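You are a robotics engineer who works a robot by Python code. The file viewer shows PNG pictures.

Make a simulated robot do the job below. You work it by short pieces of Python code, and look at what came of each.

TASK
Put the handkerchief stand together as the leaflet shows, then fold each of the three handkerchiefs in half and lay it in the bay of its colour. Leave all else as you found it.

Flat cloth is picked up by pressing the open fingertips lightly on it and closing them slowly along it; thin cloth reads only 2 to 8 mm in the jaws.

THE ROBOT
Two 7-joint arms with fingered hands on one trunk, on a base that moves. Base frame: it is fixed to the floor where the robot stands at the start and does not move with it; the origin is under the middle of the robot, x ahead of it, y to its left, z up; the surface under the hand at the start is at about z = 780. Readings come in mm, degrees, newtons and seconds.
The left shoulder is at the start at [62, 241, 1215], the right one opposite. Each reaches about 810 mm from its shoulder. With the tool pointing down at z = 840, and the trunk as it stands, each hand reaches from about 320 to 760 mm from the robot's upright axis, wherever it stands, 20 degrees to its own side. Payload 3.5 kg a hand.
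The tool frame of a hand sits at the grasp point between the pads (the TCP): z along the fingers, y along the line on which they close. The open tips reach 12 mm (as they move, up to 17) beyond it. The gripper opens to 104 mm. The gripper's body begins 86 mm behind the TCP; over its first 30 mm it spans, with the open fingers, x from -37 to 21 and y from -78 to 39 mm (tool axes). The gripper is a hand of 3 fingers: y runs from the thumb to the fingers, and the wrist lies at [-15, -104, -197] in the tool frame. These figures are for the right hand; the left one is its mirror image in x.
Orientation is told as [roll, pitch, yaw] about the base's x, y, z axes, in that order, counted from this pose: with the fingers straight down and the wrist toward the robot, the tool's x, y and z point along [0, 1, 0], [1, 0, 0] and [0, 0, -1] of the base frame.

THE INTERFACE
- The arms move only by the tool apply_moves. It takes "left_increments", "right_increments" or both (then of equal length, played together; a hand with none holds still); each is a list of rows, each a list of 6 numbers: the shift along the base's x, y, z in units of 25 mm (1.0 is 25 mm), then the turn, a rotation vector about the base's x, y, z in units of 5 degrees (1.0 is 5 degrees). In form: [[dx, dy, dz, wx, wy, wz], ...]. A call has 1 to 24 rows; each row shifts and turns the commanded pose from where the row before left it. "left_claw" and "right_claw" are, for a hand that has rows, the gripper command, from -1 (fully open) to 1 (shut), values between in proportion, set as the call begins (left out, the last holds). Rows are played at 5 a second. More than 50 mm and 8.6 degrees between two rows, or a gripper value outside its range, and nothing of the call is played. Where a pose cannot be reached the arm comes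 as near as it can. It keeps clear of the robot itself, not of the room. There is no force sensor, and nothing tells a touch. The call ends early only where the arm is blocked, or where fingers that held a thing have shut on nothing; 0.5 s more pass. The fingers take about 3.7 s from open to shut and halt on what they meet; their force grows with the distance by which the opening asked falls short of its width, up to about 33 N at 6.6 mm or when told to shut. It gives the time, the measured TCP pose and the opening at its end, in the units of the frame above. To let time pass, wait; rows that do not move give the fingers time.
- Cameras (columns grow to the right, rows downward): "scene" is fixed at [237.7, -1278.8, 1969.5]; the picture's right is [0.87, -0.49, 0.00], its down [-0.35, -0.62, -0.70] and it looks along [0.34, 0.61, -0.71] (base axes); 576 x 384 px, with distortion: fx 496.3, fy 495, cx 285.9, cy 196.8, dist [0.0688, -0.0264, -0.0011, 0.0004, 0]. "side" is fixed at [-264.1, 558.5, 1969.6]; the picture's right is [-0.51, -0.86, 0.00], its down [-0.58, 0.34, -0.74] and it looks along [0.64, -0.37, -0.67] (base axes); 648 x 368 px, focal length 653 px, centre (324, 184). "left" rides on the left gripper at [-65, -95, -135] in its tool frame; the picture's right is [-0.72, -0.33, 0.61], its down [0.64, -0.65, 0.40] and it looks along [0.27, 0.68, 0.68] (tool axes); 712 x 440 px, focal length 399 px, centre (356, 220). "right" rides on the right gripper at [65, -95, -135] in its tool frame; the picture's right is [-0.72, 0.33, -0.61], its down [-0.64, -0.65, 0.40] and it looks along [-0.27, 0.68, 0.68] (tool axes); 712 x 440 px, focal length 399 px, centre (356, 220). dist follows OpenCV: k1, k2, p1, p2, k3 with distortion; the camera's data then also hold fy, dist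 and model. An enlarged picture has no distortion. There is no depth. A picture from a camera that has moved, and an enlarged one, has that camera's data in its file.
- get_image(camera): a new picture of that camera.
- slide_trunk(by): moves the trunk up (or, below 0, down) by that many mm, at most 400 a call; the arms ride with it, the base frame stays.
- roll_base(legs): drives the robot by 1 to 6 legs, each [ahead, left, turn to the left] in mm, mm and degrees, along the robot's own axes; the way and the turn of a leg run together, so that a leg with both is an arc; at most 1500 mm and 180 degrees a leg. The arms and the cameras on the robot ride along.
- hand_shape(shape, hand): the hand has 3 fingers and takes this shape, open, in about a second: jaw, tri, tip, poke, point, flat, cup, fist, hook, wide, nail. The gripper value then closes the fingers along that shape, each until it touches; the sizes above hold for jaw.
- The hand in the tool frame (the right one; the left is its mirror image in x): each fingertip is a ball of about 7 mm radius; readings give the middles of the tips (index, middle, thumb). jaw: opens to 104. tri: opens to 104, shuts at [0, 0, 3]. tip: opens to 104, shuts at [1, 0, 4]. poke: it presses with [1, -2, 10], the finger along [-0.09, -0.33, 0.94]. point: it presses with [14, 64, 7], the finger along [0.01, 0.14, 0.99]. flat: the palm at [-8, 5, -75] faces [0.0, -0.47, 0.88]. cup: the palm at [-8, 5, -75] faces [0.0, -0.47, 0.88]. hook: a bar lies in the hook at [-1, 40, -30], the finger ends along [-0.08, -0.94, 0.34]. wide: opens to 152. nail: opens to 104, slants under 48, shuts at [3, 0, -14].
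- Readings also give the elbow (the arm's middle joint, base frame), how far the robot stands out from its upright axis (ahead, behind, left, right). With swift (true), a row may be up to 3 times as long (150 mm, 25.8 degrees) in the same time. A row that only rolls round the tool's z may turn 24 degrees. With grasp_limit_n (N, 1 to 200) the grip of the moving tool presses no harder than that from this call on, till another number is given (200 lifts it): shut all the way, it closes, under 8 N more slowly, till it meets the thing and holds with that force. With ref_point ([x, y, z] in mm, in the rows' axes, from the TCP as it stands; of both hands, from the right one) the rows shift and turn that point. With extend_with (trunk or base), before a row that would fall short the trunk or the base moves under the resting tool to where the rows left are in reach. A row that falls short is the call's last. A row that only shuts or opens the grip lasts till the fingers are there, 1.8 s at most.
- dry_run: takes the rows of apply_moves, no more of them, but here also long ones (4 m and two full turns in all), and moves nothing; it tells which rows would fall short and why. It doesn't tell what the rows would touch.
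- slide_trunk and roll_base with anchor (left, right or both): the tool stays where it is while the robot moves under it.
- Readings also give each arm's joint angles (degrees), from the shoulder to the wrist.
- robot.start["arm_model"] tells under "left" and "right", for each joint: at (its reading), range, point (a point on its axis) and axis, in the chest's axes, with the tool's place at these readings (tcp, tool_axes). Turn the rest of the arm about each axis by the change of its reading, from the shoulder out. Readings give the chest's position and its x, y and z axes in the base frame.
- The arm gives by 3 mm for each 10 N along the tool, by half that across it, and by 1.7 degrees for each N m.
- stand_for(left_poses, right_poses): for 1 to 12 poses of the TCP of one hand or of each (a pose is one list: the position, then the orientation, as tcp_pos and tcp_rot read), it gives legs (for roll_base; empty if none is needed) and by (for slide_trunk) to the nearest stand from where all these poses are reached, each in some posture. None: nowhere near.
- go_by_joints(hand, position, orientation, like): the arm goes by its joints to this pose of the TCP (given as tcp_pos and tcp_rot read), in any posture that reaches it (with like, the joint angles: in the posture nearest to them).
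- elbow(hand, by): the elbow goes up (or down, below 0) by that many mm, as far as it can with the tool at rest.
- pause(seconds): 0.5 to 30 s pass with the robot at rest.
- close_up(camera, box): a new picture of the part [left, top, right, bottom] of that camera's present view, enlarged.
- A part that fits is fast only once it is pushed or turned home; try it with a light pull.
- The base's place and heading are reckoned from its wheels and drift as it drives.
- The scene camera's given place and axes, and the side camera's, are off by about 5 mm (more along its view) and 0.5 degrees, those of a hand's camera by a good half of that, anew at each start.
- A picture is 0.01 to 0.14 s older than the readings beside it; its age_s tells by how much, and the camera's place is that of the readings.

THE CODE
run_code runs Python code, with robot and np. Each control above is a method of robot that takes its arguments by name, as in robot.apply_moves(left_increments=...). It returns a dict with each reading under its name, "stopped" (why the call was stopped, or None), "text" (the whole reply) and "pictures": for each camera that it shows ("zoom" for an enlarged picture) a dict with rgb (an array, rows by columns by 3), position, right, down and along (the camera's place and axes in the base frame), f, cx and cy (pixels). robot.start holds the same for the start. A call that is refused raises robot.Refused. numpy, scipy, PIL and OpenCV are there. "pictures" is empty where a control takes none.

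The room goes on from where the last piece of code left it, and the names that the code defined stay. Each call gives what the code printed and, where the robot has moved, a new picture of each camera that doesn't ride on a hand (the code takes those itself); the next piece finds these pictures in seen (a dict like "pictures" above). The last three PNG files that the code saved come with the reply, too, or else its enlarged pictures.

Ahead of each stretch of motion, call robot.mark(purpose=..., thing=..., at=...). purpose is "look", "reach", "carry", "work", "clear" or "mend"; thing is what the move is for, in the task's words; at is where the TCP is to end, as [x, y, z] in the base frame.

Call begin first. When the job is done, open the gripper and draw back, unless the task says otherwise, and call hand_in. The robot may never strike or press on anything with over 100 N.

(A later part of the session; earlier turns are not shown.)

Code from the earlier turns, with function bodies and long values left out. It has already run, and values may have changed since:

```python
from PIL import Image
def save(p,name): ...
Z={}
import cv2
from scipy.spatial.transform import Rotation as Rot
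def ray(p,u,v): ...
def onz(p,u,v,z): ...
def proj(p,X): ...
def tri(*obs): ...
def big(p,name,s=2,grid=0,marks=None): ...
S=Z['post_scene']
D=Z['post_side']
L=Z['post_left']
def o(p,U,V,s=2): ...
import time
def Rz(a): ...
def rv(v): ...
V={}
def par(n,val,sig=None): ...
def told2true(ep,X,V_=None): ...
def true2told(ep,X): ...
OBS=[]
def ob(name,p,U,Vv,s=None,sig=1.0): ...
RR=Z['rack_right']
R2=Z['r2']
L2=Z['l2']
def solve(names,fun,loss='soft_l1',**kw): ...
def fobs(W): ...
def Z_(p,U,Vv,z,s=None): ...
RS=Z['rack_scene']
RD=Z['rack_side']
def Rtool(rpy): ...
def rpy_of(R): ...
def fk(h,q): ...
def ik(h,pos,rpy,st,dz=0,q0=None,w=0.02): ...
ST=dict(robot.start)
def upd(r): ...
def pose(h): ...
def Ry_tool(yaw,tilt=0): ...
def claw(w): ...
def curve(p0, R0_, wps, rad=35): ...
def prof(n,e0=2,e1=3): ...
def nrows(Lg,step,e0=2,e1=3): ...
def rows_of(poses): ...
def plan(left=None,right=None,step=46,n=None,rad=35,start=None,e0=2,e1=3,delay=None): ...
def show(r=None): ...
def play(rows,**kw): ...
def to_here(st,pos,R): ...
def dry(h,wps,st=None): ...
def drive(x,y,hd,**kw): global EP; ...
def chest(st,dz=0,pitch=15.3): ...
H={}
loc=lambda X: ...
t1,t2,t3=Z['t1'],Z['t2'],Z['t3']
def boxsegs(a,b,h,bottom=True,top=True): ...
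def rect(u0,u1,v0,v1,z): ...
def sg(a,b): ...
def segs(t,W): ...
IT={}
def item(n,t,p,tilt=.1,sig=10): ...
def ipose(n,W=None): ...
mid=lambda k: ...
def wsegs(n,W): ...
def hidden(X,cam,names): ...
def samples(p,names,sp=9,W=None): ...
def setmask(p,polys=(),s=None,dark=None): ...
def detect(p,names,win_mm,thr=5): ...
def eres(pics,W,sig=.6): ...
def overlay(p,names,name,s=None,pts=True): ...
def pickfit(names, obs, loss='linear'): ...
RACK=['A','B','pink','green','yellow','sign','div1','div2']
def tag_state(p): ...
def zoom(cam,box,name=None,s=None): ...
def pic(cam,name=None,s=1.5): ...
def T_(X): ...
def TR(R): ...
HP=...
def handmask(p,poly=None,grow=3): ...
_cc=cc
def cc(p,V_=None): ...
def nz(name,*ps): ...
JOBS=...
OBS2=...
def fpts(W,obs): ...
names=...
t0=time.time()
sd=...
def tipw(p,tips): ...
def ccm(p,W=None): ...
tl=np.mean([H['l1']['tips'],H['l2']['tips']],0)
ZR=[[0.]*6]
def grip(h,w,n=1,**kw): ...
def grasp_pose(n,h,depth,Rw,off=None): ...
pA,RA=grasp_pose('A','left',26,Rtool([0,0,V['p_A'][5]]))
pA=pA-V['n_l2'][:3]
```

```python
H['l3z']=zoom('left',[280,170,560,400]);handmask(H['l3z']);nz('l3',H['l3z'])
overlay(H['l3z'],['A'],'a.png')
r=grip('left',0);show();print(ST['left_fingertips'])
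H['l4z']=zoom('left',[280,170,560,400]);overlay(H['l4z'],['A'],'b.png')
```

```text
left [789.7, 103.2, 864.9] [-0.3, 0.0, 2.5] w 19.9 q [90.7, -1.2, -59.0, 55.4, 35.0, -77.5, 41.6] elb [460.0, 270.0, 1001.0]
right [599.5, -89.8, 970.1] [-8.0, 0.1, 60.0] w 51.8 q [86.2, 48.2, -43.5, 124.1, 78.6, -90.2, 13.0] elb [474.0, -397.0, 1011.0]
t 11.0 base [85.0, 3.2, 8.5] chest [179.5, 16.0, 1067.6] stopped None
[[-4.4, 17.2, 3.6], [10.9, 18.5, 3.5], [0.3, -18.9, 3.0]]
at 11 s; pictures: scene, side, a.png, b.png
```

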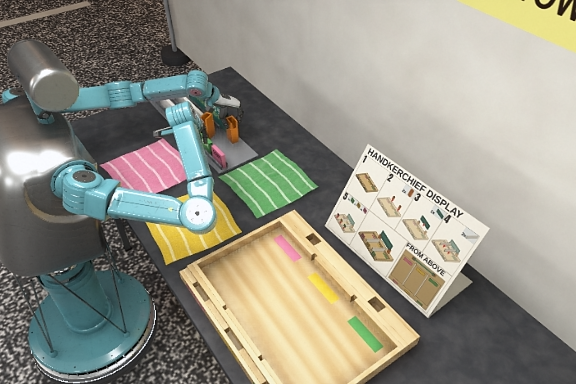

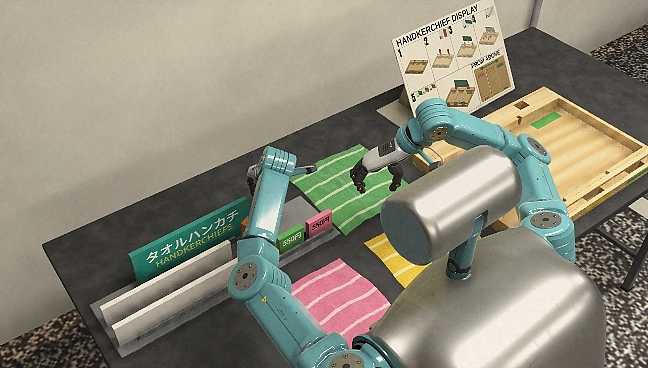

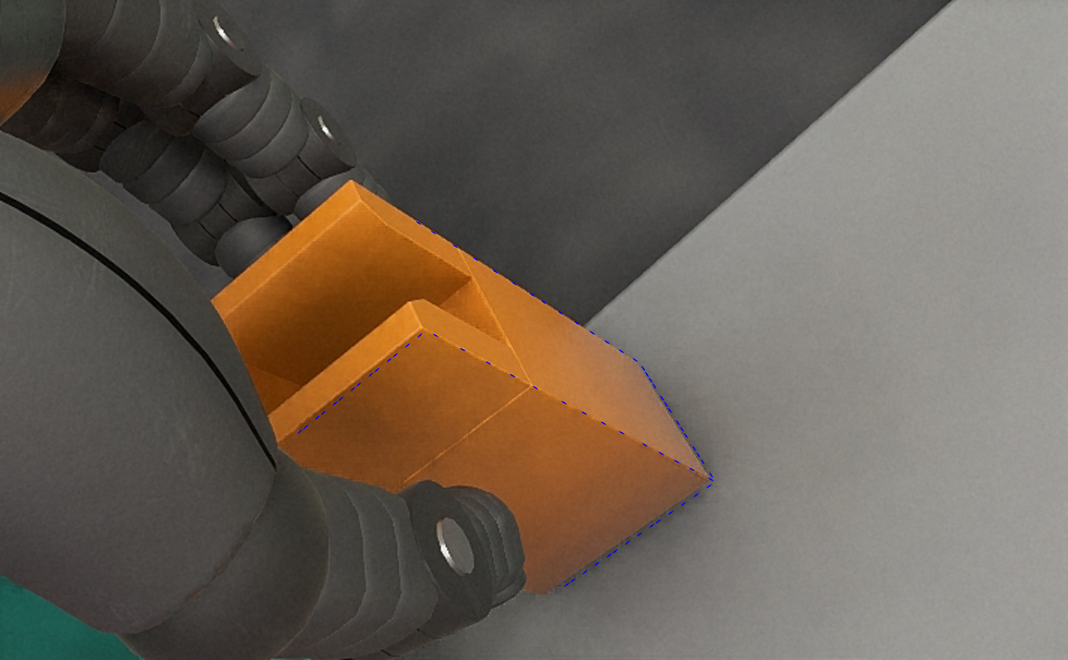

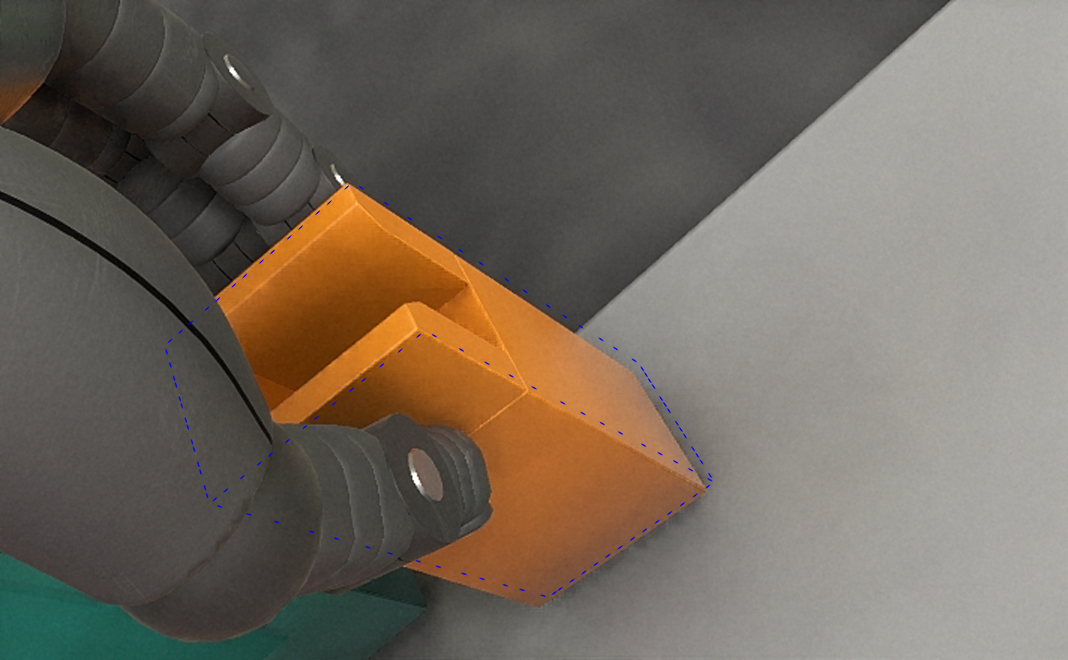

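```python
b=ST['robot x, y, heading']
for tilt in(0,-10,-15,-20):
    pB,RB=grasp_pose('B','right',24,Ry_tool(V['p_B'][5]+180,tilt))
    print(tilt,ik('right',pB,rpy_of(RB),b),ik('right',pB+[0,0,60],rpy_of(RB),b),ik('right',pB+[0,0,120],rpy_of(RB),b))
pB,RB=grasp_pose('B','right',24,Ry_tool(V['p_B'][5]+180,-15))
pl,Rl=pose('left')
rows=plan(left=[(pl+[0,0,60],None),(pl+[-10,10,135],None),([660,350,990],Rtool([0,0,8]))],right=[(pB+[-25,-25,85],None if 0 else RB),(pB+[0,0,62],RB)],delay={'right':5},step=44)
print(len(rows['left_increments']),robot.dry_run(**rows)['text'])
```

```text
0 (array([100., -19., -25.,  11.,  59., -87., -88.]), 30.3) (array([106., -18., -23.,  11.,  61., -91., -85.]), 32.2) (array([112., -18., -22.,  11.,  62., -94., -82.]), 37.7)
-10 (array([100., -18., -24.,  12.,  59., -85., -94.]), 8.9) (array([106., -18., -22.,  12.,  60., -89., -90.]), 10.8) (array([112., -18., -21.,  11.,  61., -92., -87.]), 16.3)
-15 (array([ 95., -15., -29.,  23.,  62., -85., -91.]), 0.2) (array([104., -17., -24.,  16.,  61., -88., -91.]), 0.4) (array([112., -18., -21.,  12.,  61., -91., -89.]), 5.6)
-20 (array([ 88.,  -9., -36.,  41.,  67., -84., -85.]), 0.1) (array([ 94., -11., -33.,  39.,  67., -88., -82.]), 0.1) (array([104., -13., -29.,  31.,  67., -92., -83.]), 0.1)
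17 every row is in reach
left fingertips at the last pose, as now bent (base frame): [[677.0, 349.0, 986.0], [676.0, 364.0, 987.0], [641.0, 348.0, 987.0]]
right fingertips at the last pose, as now bent (base frame): [[695.0, 196.0, 923.0], [709.0, 205.0, 928.0], [736.0, 142.0, 926.0]]
at 11 s; pictures: scene, side
```

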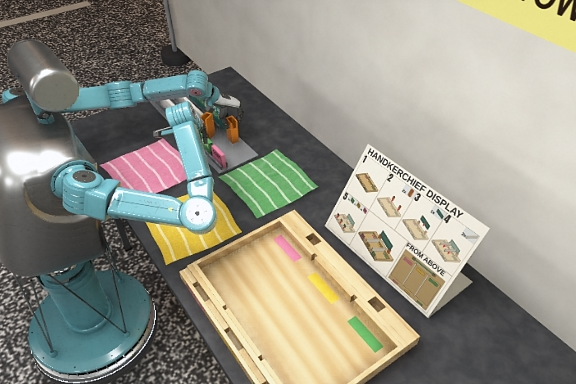

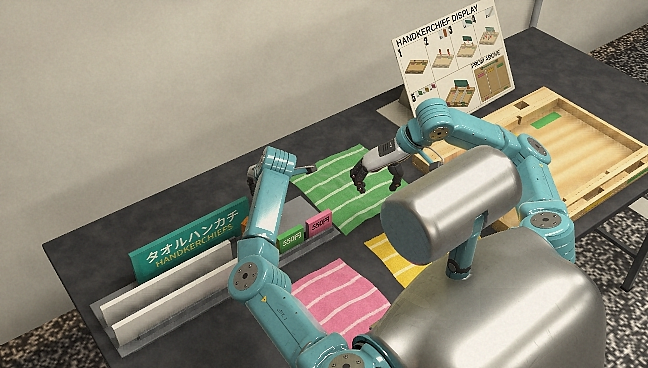

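```python
def merge(*parts):
    # parts: (rows dict, first row)
    n=max(len(next(iter(r.values())))+k for r,k in parts);out={}
    for r,k in parts:
        for a,b in r.items(): out[a]=ZR*k+b+ZR*(n-k-len(b))
    return out
TILTB=-20
pB,RB=grasp_pose('B','right',24,Ry_tool(V['p_B'][5]+180,TILTB))
rows=merge((plan(left=[(pl+[0,0,60],None),(pl+[-10,10,135],None),([660,360,990],Rtool([0,0,8]))],step=42),0),(plan(right=[(pB+[-30,-30,90],RB),(pB+[0,0,62],RB)],step=44),9))
t=robot.dry_run(**rows)['text'];print(len(rows['left_increments']),t)
if t.startswith('every'):
    robot.mark(purpose='reach',thing='second post',at=pB.tolist())
    play(rows);show()
    H['r2']=pic('right');H['r2z']=zoom('right',[150,170,430,400]);H['l5z']=zoom('left',[280,170,560,400])
    overlay(H['r2'],['B','yellow','sign','div1','div2'],'a.png');overlay(H['r2z'],['B'],'b.png');big(H['l5z'],'c.png',1.5)
```

```text
21 every row is in reach
left fingertips at the last pose, as now bent (base frame): [[677.0, 359.0, 986.0], [675.0, 374.0, 987.0], [640.0, 358.0, 987.0]]
right fingertips at the last pose, as now bent (base frame): [[695.0, 197.0, 922.0], [709.0, 205.0, 928.0], [736.0, 143.0, 925.0]]
left [659.0, 360.3, 989.9] [0.0, -0.1, 7.9] w 18.9 q [91.0, 44.0, -44.5, 98.4, 56.8, -98.2, 36.9] elb [361.0, 483.0, 1025.0]
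right [716.8, 171.0, 928.6] [-20.1, -0.2, 122.3] w 51.8 q [100.5, -5.2, -56.0, 38.4, 91.1, -79.7, -81.3] elb [522.0, -124.0, 1053.0]
t 15.6 base [85.0, 3.2, 8.5] chest [179.6, 16.0, 1067.6] stopped None
at 16 s; pictures: scene, side, a.png, b.png, c.png
```

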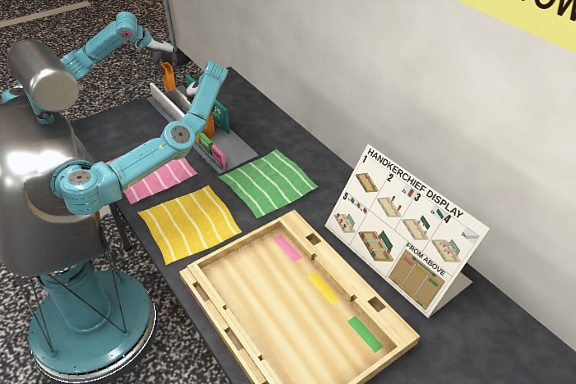

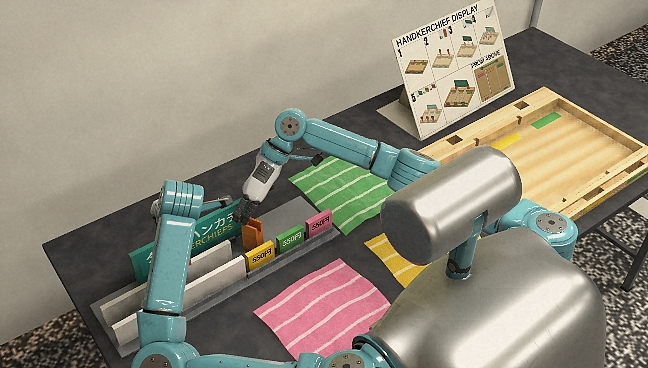

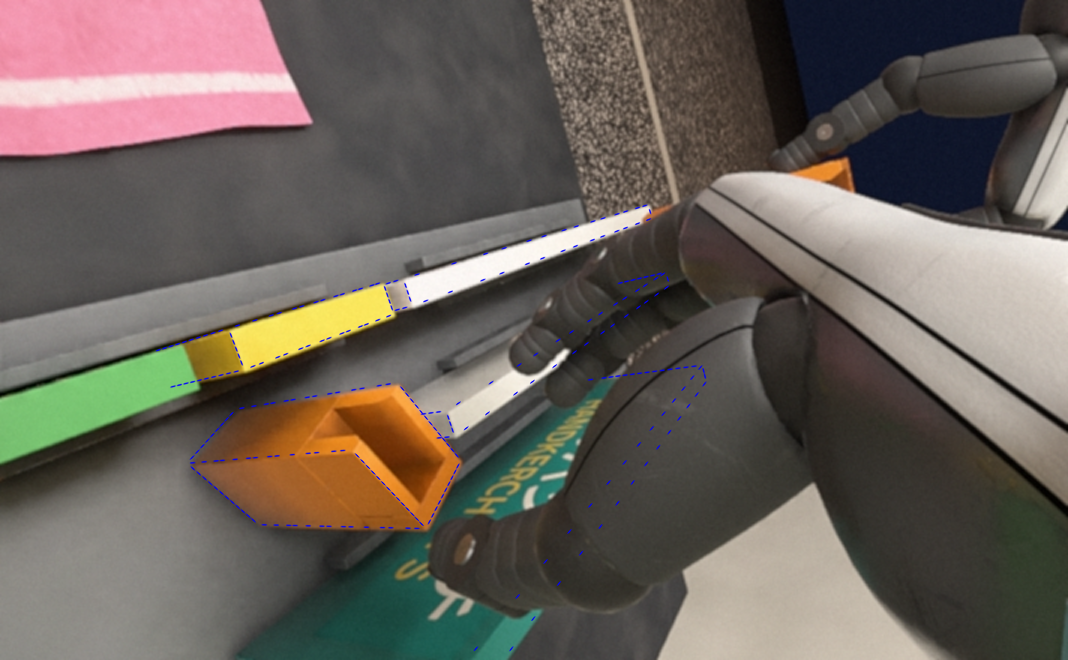

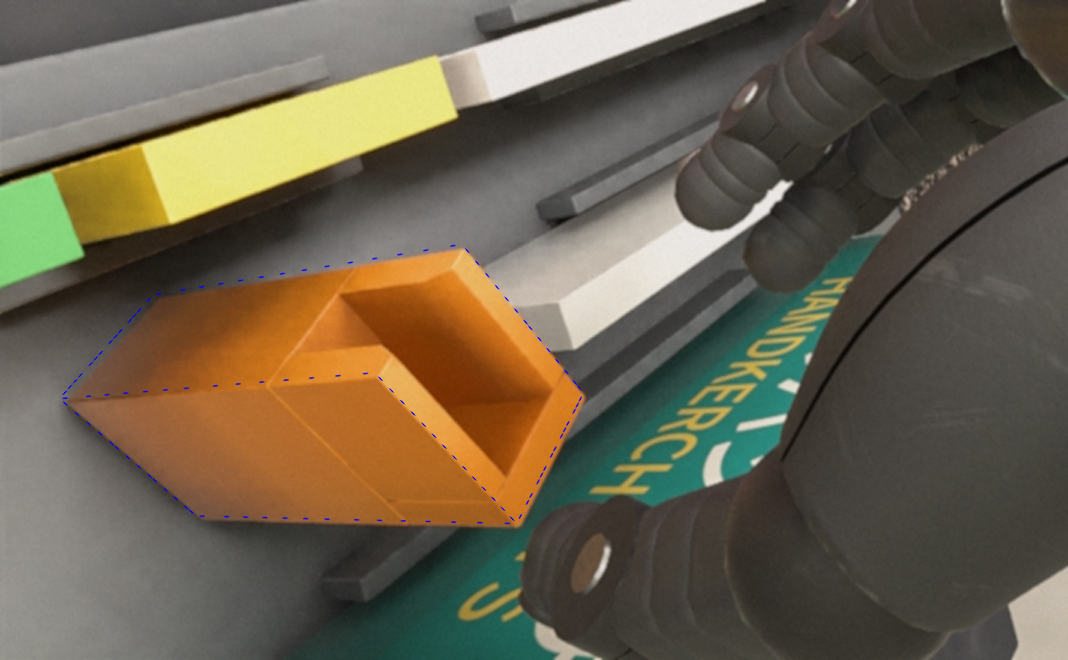

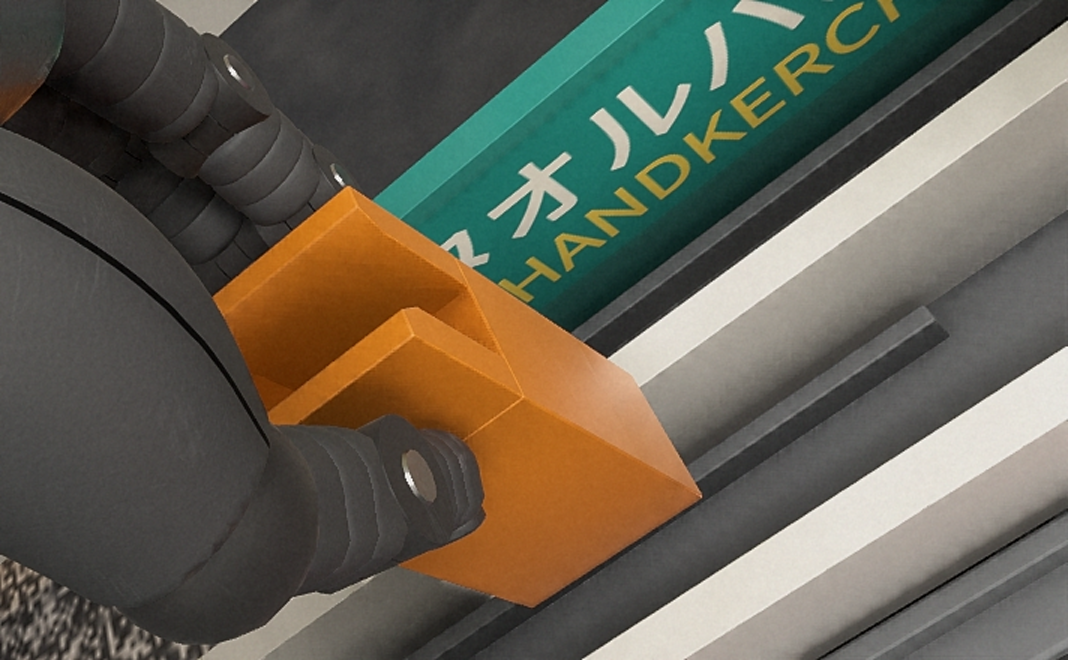

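```python
handmask(H['r2']);handmask(H['r2z']);nz('r2',H['r2'],H['r2z'])
JOBS+=[(H['r2'],['B','yellow','green','sign','div1','div2']),(H['r2z'],['B','yellow','green','div1','div2']),(H['l3z'],['A'])]
names+=['n_r2','n_l3']
OBS2+=[('PpBL',H['r2'],312/1.5,125/1.5,.8)]
for win in(1.5,1.):
    [detect(p,n,win) for p,n in JOBS]
    sd=solve(names,lambda W:np.r_[eres([j[0] for j in JOBS],W,.9),fpts(W,OBS2)],loss='cauchy',max_nfev=10)
for n in names[:5]+['n_r2','n_l3','p_B','p_tray','d_post']:print(n,V[n],sd[n])
pB,RB=grasp_pose('B','right',26,Ry_tool(V['p_B'][5]+180,TILTB));pB=pB-V['n_r2'][:3];print(pB)
play(plan(right=[(pB,RB)],step=22,e0=1),right_claw=claw(42));print(pose('right')[0]-pB)
H['r3z']=zoom('right',[150,170,430,400]);overlay(H['r3z'],['B'],'a.png')
r=grip('right',0);show();print(ST['right_fingertips'])
H['r4z']=zoom('right',[150,170,430,400]);overlay(H['r4z'],['B'],'b.png')
```

```text
c_scene [ 3.19 -3.99 -4.18  0.25  0.09  0.44] [2.72 1.9  2.42 0.05 0.09 0.08]
c_side [ 2.07 -1.57  6.36 -0.26  0.03  0.06] [1.78 1.73 1.92 0.05 0.08 0.07]
c_left [ 0.55 -1.19 -1.47 -0.17  0.09 -0.18] [0.91 0.95 1.34 0.09 0.09 0.09]
c_right [ 0.72  2.22  2.3   0.06  0.   -0.02] [1.23 0.66 1.26 0.1  0.1  0.09]
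e1 [ 0.49 -0.09 -0.12] [0.68 1.01 0.09]
n_r2 [-0.09  0.03 -0.27 -0.15  0.01 -0.04] [0.44 0.43 0.4  0.12 0.08 0.08]
n_l3 [-0.32 -0.08 -0.17 -0.02  0.06  0.05] [0.35 0.31 0.4  0.08 0.08 0.1 ]
p_B [720.06 170.41 887.21   0.13   0.12 -57.87] [0.83 0.95 1.67 0.09 0.07 0.13]
p_tray [ 795.73 -619.76  821.13   -0.      0.      5.76] [1.48 1.31 1.72 0.02 0.02 0.1 ]
d_post [27.83 39.61 94.12 28.  ] [0.06 0.07 0.19 1.  ]
[717.06 171.07 864.45]
[-0.16  0.73 -0.15]
left [659.1, 360.4, 989.8] [0.0, 0.0, 7.9] w 18.9 q [90.9, 44.0, -44.5, 98.4, 56.8, -98.1, 36.9] elb [360.0, 483.0, 1026.0]
right [717.3, 171.4, 864.2] [-19.7, 0.0, 122.3] w 19.2 q [98.3, -2.7, -71.9, 39.1, 103.7, -69.9, -84.9] elb [523.0, -134.0, 1035.0]
t 18.9 base [85.1, 3.2, 8.5] chest [179.4, 16.0, 1068.2] stopped None
[[-0.2, 16.9, 2.7], [-11.2, 15.1, 2.3], [1.3, -20.2, 2.9]]
at 19 s; pictures: scene, side, a.png, b.png
```

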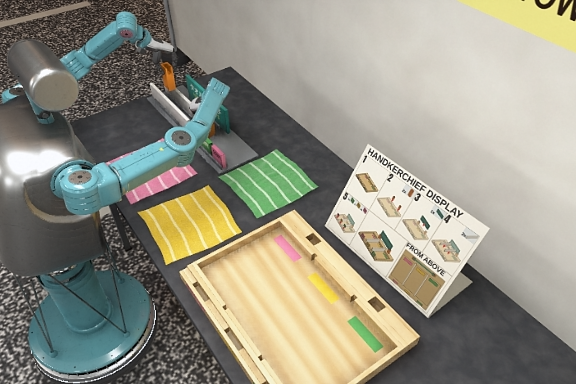

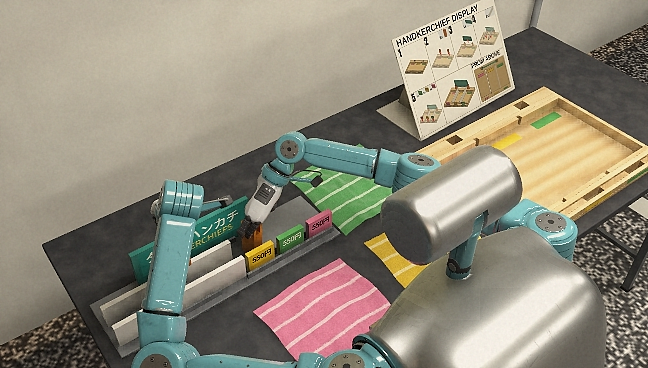

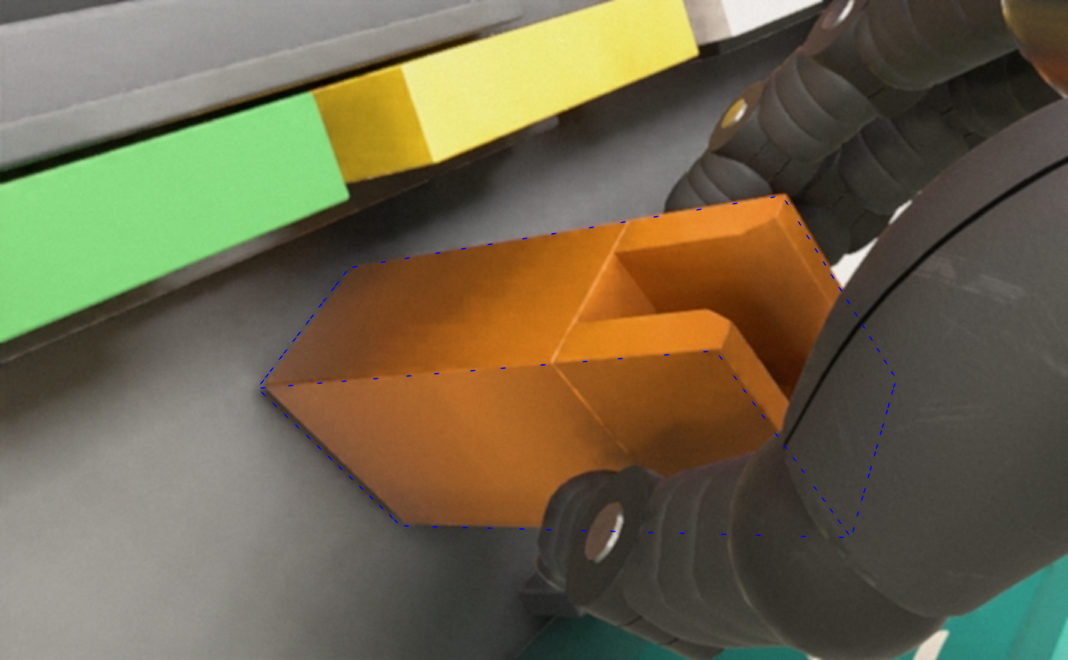

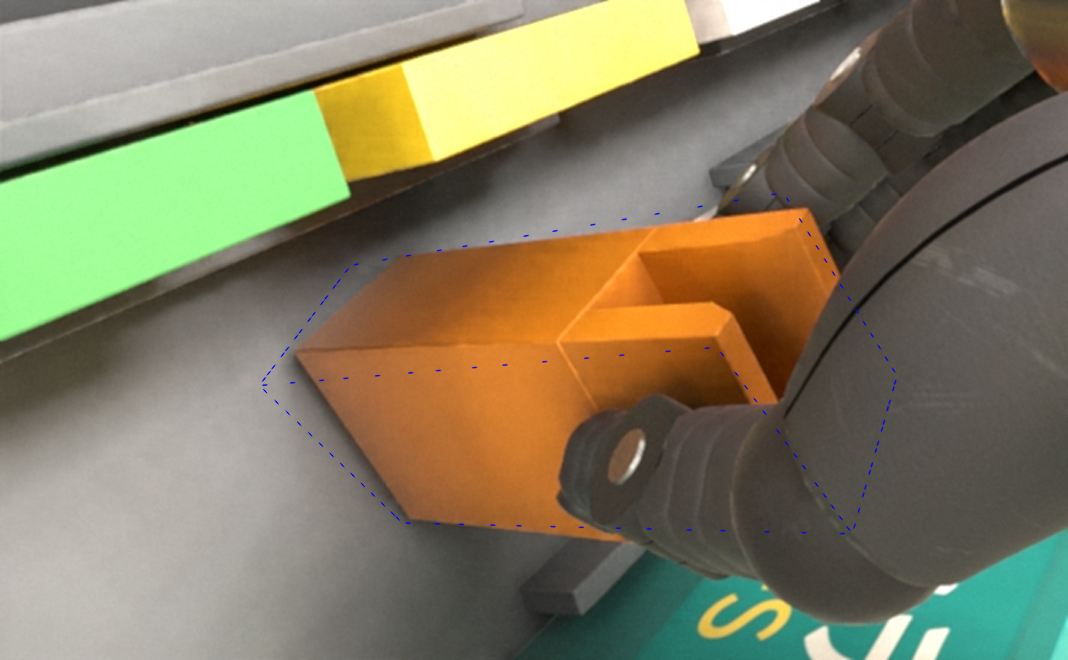

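```python
def toolw(p):
    t,R=p['tool'];ep=p['ep']
    t=told2true(ep,t);R=(Rz(V['e%d'%ep][2]) if ep else np.eye(3))@R
    if p.get('nz'):
        z=V[p['nz']];q=_cc(p);c=q['position']+170*q['along'];Rn=rv(z[3:]);t=c+Rn@(t-c)+z[:3];R=Rn@R
    return t,R
REL={}
def setpose(n,c,R,sig=(5,5,5,8,8,8)):
    yw=np.degrees(np.arctan2(R[1,0],R[0,0]))
    for _ in range(20):
        w=np.degrees(Rot.from_matrix(Rz(-yw)@R).as_rotvec());yw+=w[2]
    par('p_'+n,[*c,w[0],w[1],yw],sig)
def getrel(n,p):
    t,R=toolw(p);c,Ri=ipose(n);REL[n]=(R.T@(c-t),R.T@Ri);return REL[n]
def fromrel(n,p,sig=(5,5,5,8,8,8)):
    t,R=toolw(p);setpose(n,t+R@REL[n][0],R@REL[n][1],sig)
def efit(names,jobs,wins=(2,1,.6),sig=.9):
    for w in wins:
        k=[detect(p,n,w) for p,n in jobs]
        sd=solve(names,lambda W:eres([j[0] for j in jobs],W,sig),loss='cauchy',max_nfev=25)
    print('n',k,'med',[round(float(np.median(np.abs(eres([j[0]],V,1)))),2) for j in jobs])
    for n in names:print(n,V[n],sd[n])
    return sd
HP2=np.array([(0,255),(160,218),(290,180),(345,185),(380,200),(465,238),(505,300),(524,345),(470,385),(440,385),(480,440),(500,478),(565,474),(612,490),(618,540),(575,570),(520,590),(470,622),(420,618),(380,592),(268,512),(228,602),(140,665),(0,665)])/1.5
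RACKP={n:V['p_'+n].copy() for n in IT}
p=H['r4z'];handmask(p,HP2,grow=1);p['nz']='n_r2'
par('p_B',V['p_B'],[5,5,5,15,15,20])
pickfit(['p_B'],[(p,'B',(13.9,-19.8,0),722,338),(p,'B',(-13.9,-19.8,0),807,208),(p,'B',(13.9,-19.8,-94),295,351),(p,'B',(-13.9,-19.8,-94),405,256),(p,'B',(13.9,19.8,-94),409,518)])
efit(['p_B'],[(p,['B'])],(1,.6));overlay(p,['B'],'a.png');print(getrel('B',p))
getrel('A',H['l3z']);p=H['l5z'];handmask(p,HP2,grow=1);fromrel('A',p)
pickfit(['p_A'],[(p,'A',(-13.9,-19.8,0),413,335),(p,'A',(13.9,-19.8,0),351,187),(p,'A',(-13.9,-19.8,-94),702,495),(p,'A',(13.9,-19.8,-94),634,377),(p,'A',(-13.9,19.8,-94),533,608)])
efit(['p_A'],[(p,['A'])],(1,.6));overlay(p,['A'],'b.png');print(getrel('A',p))
```

```text
pick res [-1.6 -1.2  2.3  1.4  0.5  0.4 -2.3  0.4  1.1 -0.8]
n [69] med [0.21]
p_B [722.38 168.58 888.14   0.54   4.65 -67.88] [0.12 0.39 0.32 0.1  0.12 0.16]
(array([-10.9,  -3.5, -21.8]), array([[ 0.19, -0.93, -0.31],
       [-0.98, -0.17, -0.08],
       [ 0.02,  0.32, -0.95]]))
pick res [ 0.4 -0.2 -0.6 -0.1  0.5  1.7 -1.  -0.2  0.7 -1.2]
n [81] med [0.18]
p_A [ 659.2   361.   1013.21    1.31    0.68    6.79] [0.2  0.16 0.26 0.08 0.09 0.16]
(array([  2.14,  -0.73, -23.32]), array([[-0.02,  1.  , -0.02],
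       [ 1.  ,  0.02,  0.01],
       [ 0.01, -0.02, -1.  ]]))
at 19 s; pictures: a.png, b.png
```

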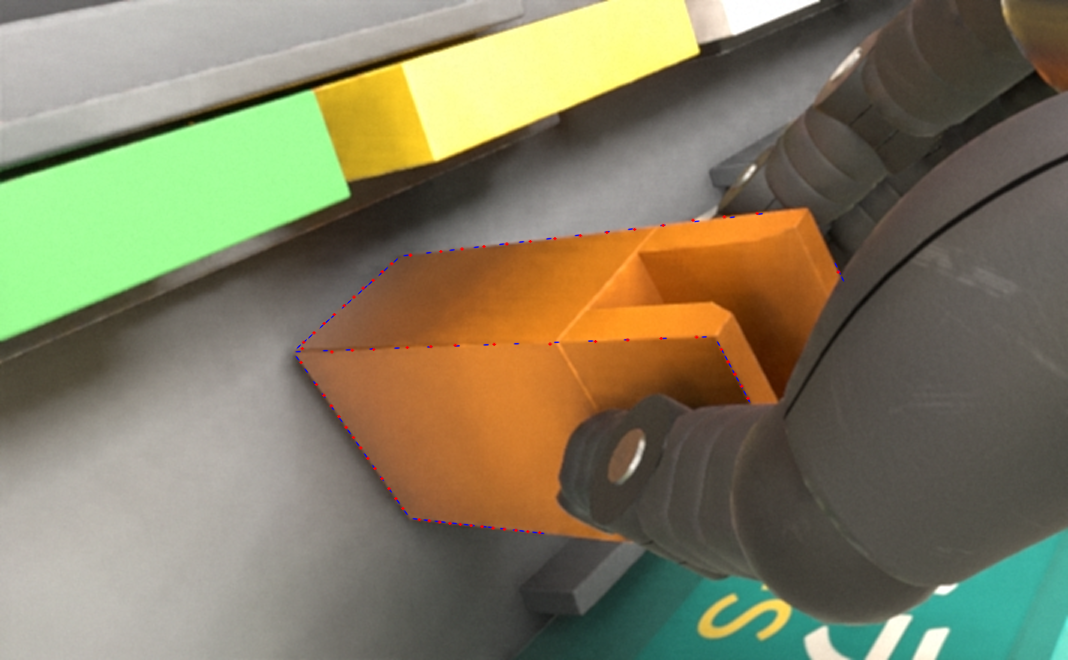

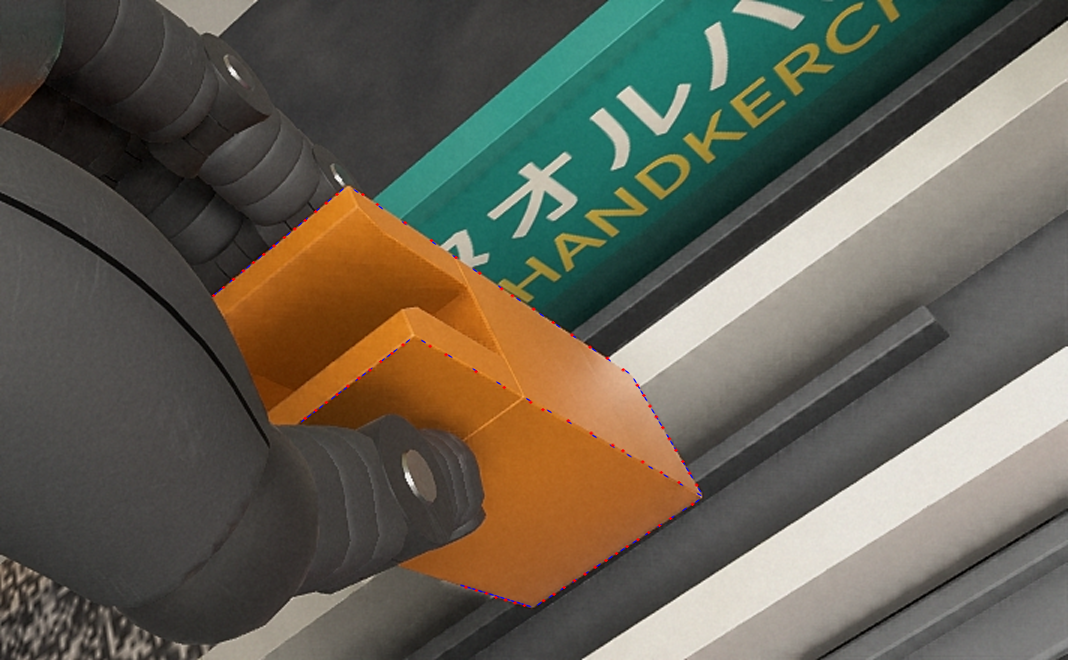

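```python
def TW(u,v,z=0): c,R=ipose('tray');return c+R@np.array([u,v,z])
def tool_for(n,c,R):
    r,Rr=REL[n];Rt=R@Rr.T;return c-Rt@r,Rt
ty=V['p_tray'][5]
STT=(*TW(-650,0)[:2],ty);print(STT)
tgtA=lambda dz,du=0:tool_for('A',TW(du,V['d_tray'][2],100+dz),Rz(V['p_tray'][5]))
tgtB=lambda dz,du=0:tool_for('B',TW(du,-V['d_tray'][2],100+dz),Rz(V['p_tray'][5]+180))
for dz in(80,0,-30):
    a=tgtA(dz);b_=tgtB(dz);print(a[0],rpy_of(a[1]),ik('left',a[0],rpy_of(a[1]),STT),b_[0],rpy_of(b_[1]),ik('right',b_[0],rpy_of(b_[1]),STT))
ca=to_here(STT,*tgtA(85,-25));cb=to_here(STT,*tgtB(85,-25));print(ca[0],cb[0])
pr,Rr=pose('right')
rows=merge((plan(right=[(pr+[0,0,50],None),(pr+[-12,-8,112],None),cb],step=45),0),(plan(left=[ca],step=25),12))
t=robot.dry_run(**rows)['text'];print(len(rows['left_increments']),t)
```

```text
(np.float64(149.0150025122923), np.float64(-685.0186847975615), np.float64(5.762050891624579))
[ 783.15 -484.25  977.87] [-1.32 -0.76  6.76] (array([  89.,   19.,  -42.,   90.,   38., -104.,   42.]), 0.0) [ 810.19 -753.98  976.81] [-18.26   4.61  15.84] (array([  95.,   14.,  -51.,   82.,   35., -108.,   25.]), 0.0)
[ 783.15 -484.25  897.87] [-1.32 -0.76  6.76] (array([ 78.,  21., -44.,  94.,  33., -97.,  44.]), 0.0) [ 810.19 -753.99  896.81] [-18.26   4.61  15.84] (array([  85.,   16.,  -53.,   86.,   31., -102.,   28.]), 0.0)
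[ 783.15 -484.25  867.87] [-1.32 -0.76  6.76] (array([ 75.,  22., -45.,  94.,  31., -94.,  45.]), 0.0) [ 810.19 -753.99  866.81] [-18.26   4.61  15.84] (array([  82.,   17.,  -54.,   87.,   29., -100.,   29.]), 0.0)
[684.19 230.34 982.87] [724.09 -37.8  981.81]
20 every row is in reach
left fingertips at the last pose, as now bent (base frame): [[702.0, 229.0, 979.0], [700.0, 244.0, 979.0], [665.0, 228.0, 980.0]]
right fingertips at the last pose, as now bent (base frame): [[739.0, -34.0, 977.0], [741.0, -45.0, 981.0], [704.0, -44.0, 980.0]]
at 19 s; pictures: scene, side
```

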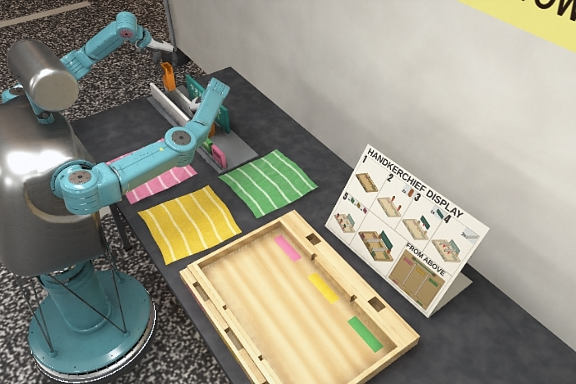

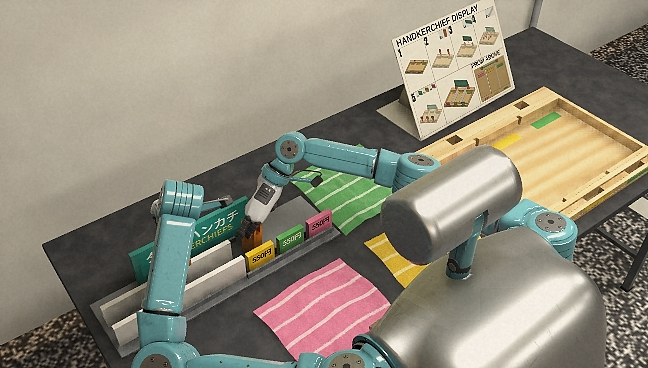

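```python
robot.mark(purpose='carry',thing='posts',at=tgtA(-30)[0].tolist())
play(rows);show()
r=drive(*STT);show()
H['l6']=pic('left');H['r6']=pic('right')
fromrel('A',H['l6']);fromrel('B',H['r6'])
overlay(H['l6'],['tray','A'],'a.png');overlay(H['r6'],['tray','B'],'b.png')
```

```text
left [684.6, 230.7, 983.0] [-1.3, -0.7, 9.6] w 17.5 q [94.6, 26.4, -52.2, 96.5, 48.5, -102.4, 52.2] elb [422.0, 410.0, 1028.0]
right [723.2, -37.5, 981.2] [-18.4, 4.5, 18.4] w 18.2 q [123.9, 24.6, -93.8, 89.3, 70.9, -87.4, 47.5] elb [517.0, -277.0, 1152.0]
t 23.4 base [85.0, 3.2, 8.5] chest [179.5, 16.1, 1067.9] stopped None
left [759.7, -475.5, 983.0] [-1.2, -0.7, 7.0] w 18.5 q [94.6, 26.4, -52.2, 96.5, 48.4, -102.4, 52.3] elb [506.0, -283.0, 1028.0]
right [786.0, -745.2, 981.2] [-18.4, 4.5, 15.6] w 17.5 q [123.9, 24.6, -93.8, 89.2, 70.9, -87.4, 47.4] elb [569.0, -975.0, 1152.0]
t 27.5 base [149.1, -673.7, 5.8] chest [244.9, -665.8, 1067.9] stopped None
at 27 s; pictures: scene, side, a.png, b.png
```

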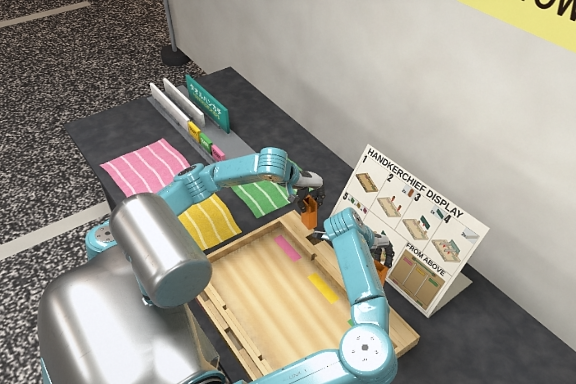

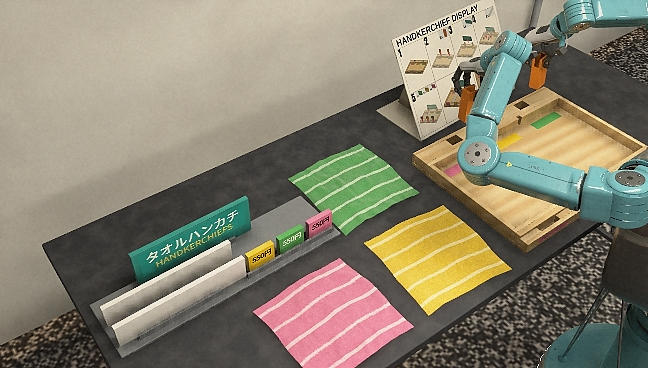

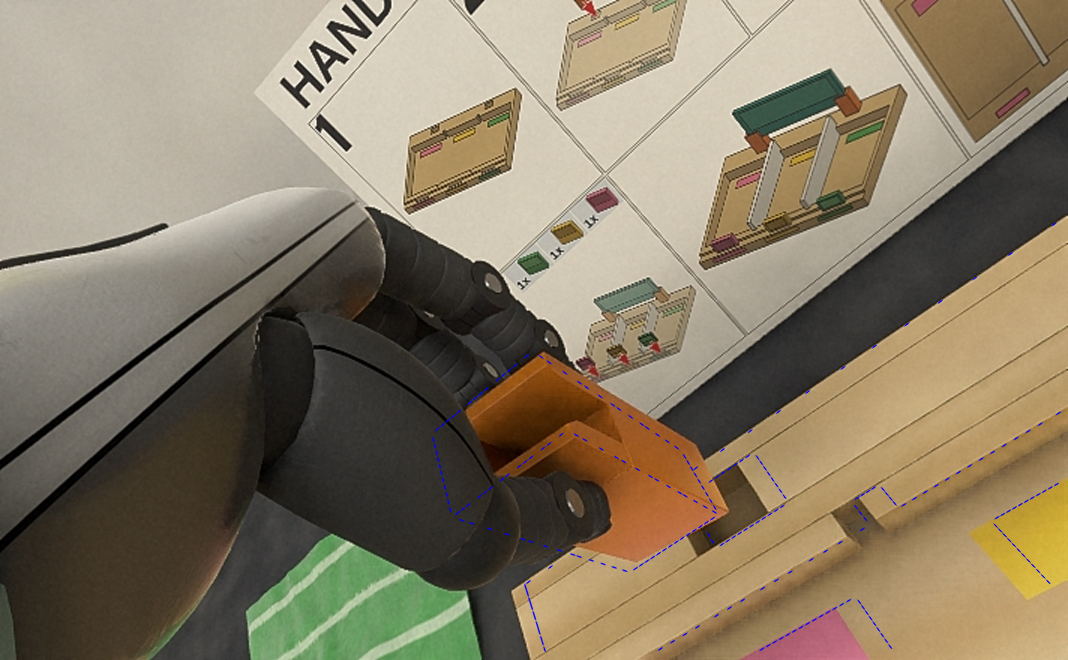

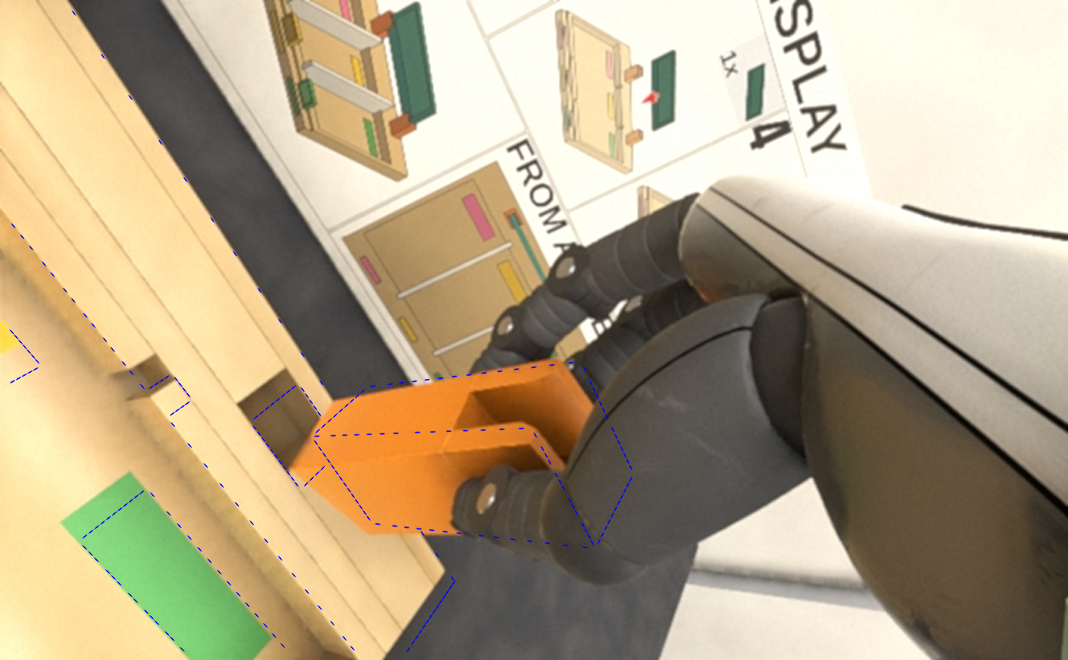

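```python
print(ST['left_fingertips'],ST['right_fingertips'])
l,r_=H['l6'],H['r6'];dt=V['d_tray']
pickfit(['e2'],[(l,'tray',(dt[19],54.9,dt[17]),970,533),(l,'tray',(dt[18],54.9,dt[17]),1027,600),(l,'tray',(dt[3],dt[4],0),511,592),(r_,'tray',(dt[3],-dt[4],0),444,572),(r_,'tray',(dt[19],-120.8,dt[17]),130,472),(r_,'tray',(dt[18],-120.8,dt[17]),61,522)])
print(V['e2'])
H['l6z']=zoom('left',[280,200,560,400]);H['r6z']=zoom('right',[150,200,430,400])
fromrel('A',H['l6']);fromrel('B',H['r6'])
overlay(H['l6z'],['tray','A'],'a.png');overlay(H['r6z'],['tray','B'],'b.png')
H['s6']=zoom('side',[440,30,580,130]);overlay(H['s6'],['tray','A','B'],'c.png')
```

```text
[[-10.7, 15.2, 3.9], [12.2, 17.2, 2.8], [-0.5, -20.0, 2.9]] [[16.2, 14.6, 2.9], [-10.2, 16.9, 3.9], [-0.1, -20.6, 4.0]]
pick res [-1.   0.1  0.5  0.   0.6 -0.3  1.2 -0.6  0.4 -0.4 -0.9  1. ]
[  0.34 -12.65   0.09]
at 27 s; pictures: a.png, b.png, c.png
```

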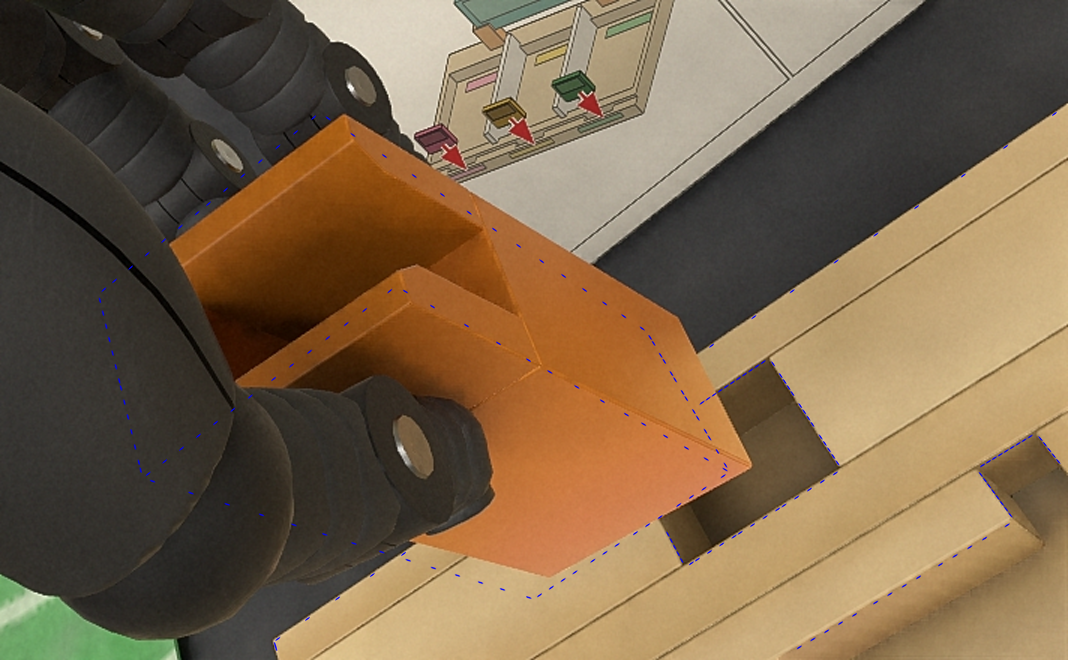

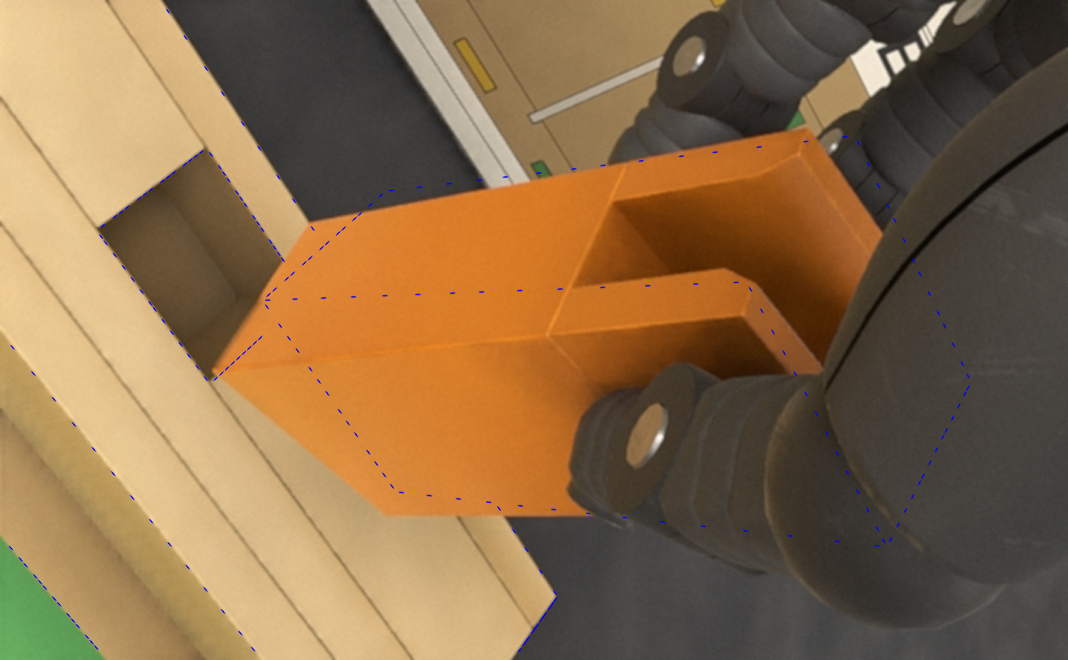

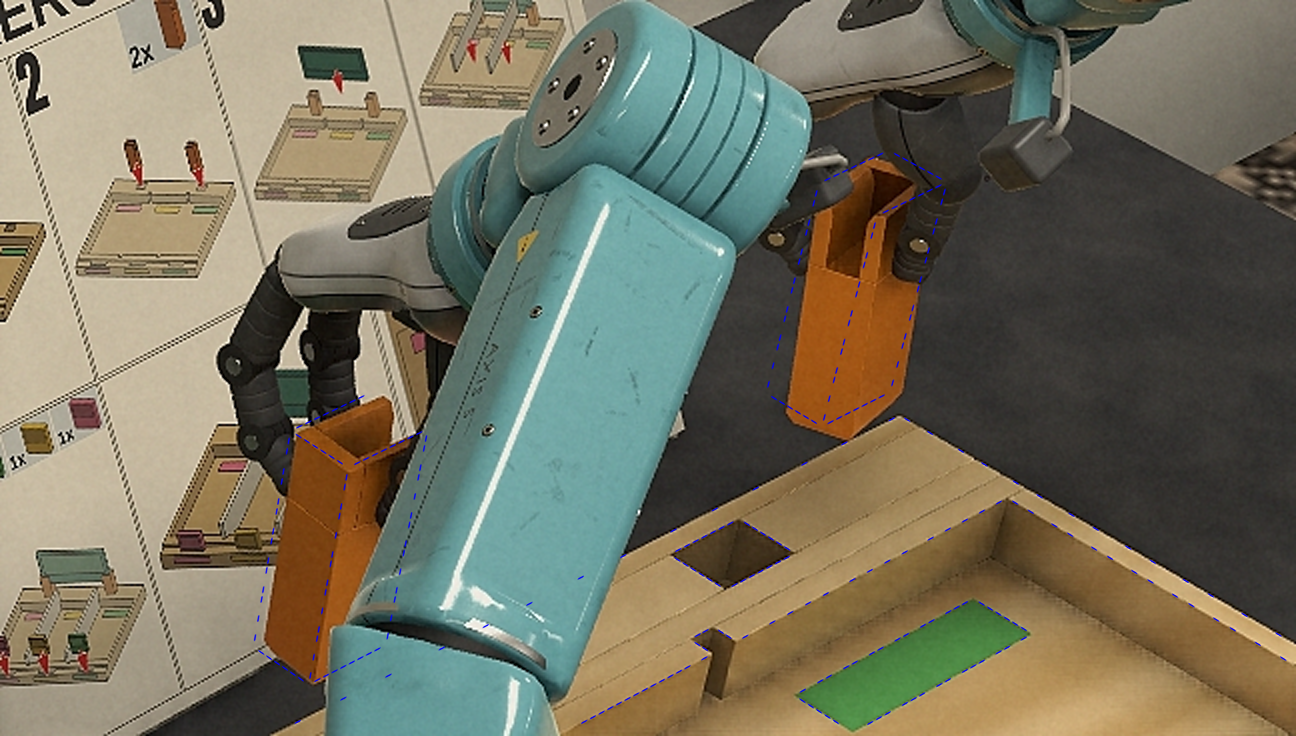

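```python
lz,rz,s6=H['l6z'],H['r6z'],H['s6']
nz('l6',H['l6'],lz);nz('r6',H['r6'],rz)
HP2=np.array([(0,255),(160,218),(290,180),(345,185),(380,200),(495,258),(560,325),(570,365),(545,352),(470,402),(495,478),(565,468),(612,486),(620,540),(575,570),(520,590),(470,622),(420,618),(380,592),(268,512),(228,602),(140,665),(0,665)])/1.5
for p in(H['l6'],H['r6'],lz,rz):handmask(p,HP2,grow=1)
setmask(s6,[[(330,736),(345,620),(490,240),(440,170),(620,0),(830,0),(860,190),(745,260),(560,736)]])
par('p_A',V['p_A'],[8,8,8,15,15,20]);par('p_B',V['p_B'],[8,8,8,15,15,20])
pickfit(['p_A','p_B'],[(lz,'A',(-13.9,-19.8,0),410,301),(lz,'A',(13.9,-19.8,0),345,115),(lz,'A',(-13.9,-19.8,-94),751,465),(lz,'A',(13.9,-19.8,-94),679,316),(lz,'A',(-13.9,19.8,-94),550,576),
 (rz,'B',(13.9,-19.8,0),743,316),(rz,'B',(-13.9,-19.8,0),809,128),(rz,'B',(13.9,-19.8,-94),212,371),(rz,'B',(-13.9,-19.8,-94),309,222),(rz,'B',(13.9,19.8,-94),385,515)])
J2=[(H['l6'],['tray','A']),(lz,['tray','A']),(H['r6'],['tray','B']),(rz,['tray','B']),(s6,['tray','A','B'])]
efit(['e2','n_l6','n_r6','p_A','p_B'],J2,(1.5,1,.6))
overlay(rz,['tray','B'],'a.png');overlay(s6,['tray','A','B'],'b.png')
print(getrel('A',lz),getrel('B',rz))
```

```text
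pick res [ 0.1  0.4 -0.2 -0.6  0.6  0.2 -1.   1.   0.5 -0.9 -0.  -0.   0.2  0.  -0.4 -0.5 -0.1  0.7  0.4 -0.2]
n [143, 139, 149, 149, 182] med [0.11, 0.19, 0.21, 0.16, 0.1]
e2 [ -0.21 -13.44   0.16] [0.39 0.9  0.07]
n_l6 [-0.2  -0.09 -0.46 -0.   -0.24 -0.03] [0.39 0.35 0.23 0.07 0.07 0.08]
n_r6 [ 0.2   0.08 -0.26 -0.14 -0.09 -0.  ] [0.39 0.35 0.21 0.06 0.07 0.07]
p_A [ 756.46 -486.79 1005.01   -1.67   -1.21    0.92] [0.24 0.21 0.24 0.09 0.09 0.14]
p_B [ 786.12 -758.77 1004.03   -0.66   -5.43 -161.2 ] [0.29 0.3  0.32 0.13 0.1  0.15]
(array([  0.36,  -1.92, -22.61]), array([[-0.11,  0.99,  0.01],
       [ 0.99,  0.11, -0.  ],
       [-0.  ,  0.01, -1.  ]])) (array([ -9.04,  -2.39, -21.16]), array([[-0.06, -0.94, -0.32],
       [-1.  ,  0.05,  0.02],
       [ 0.  ,  0.32, -0.95]]))
at 27 s; pictures: a.png, b.png
```

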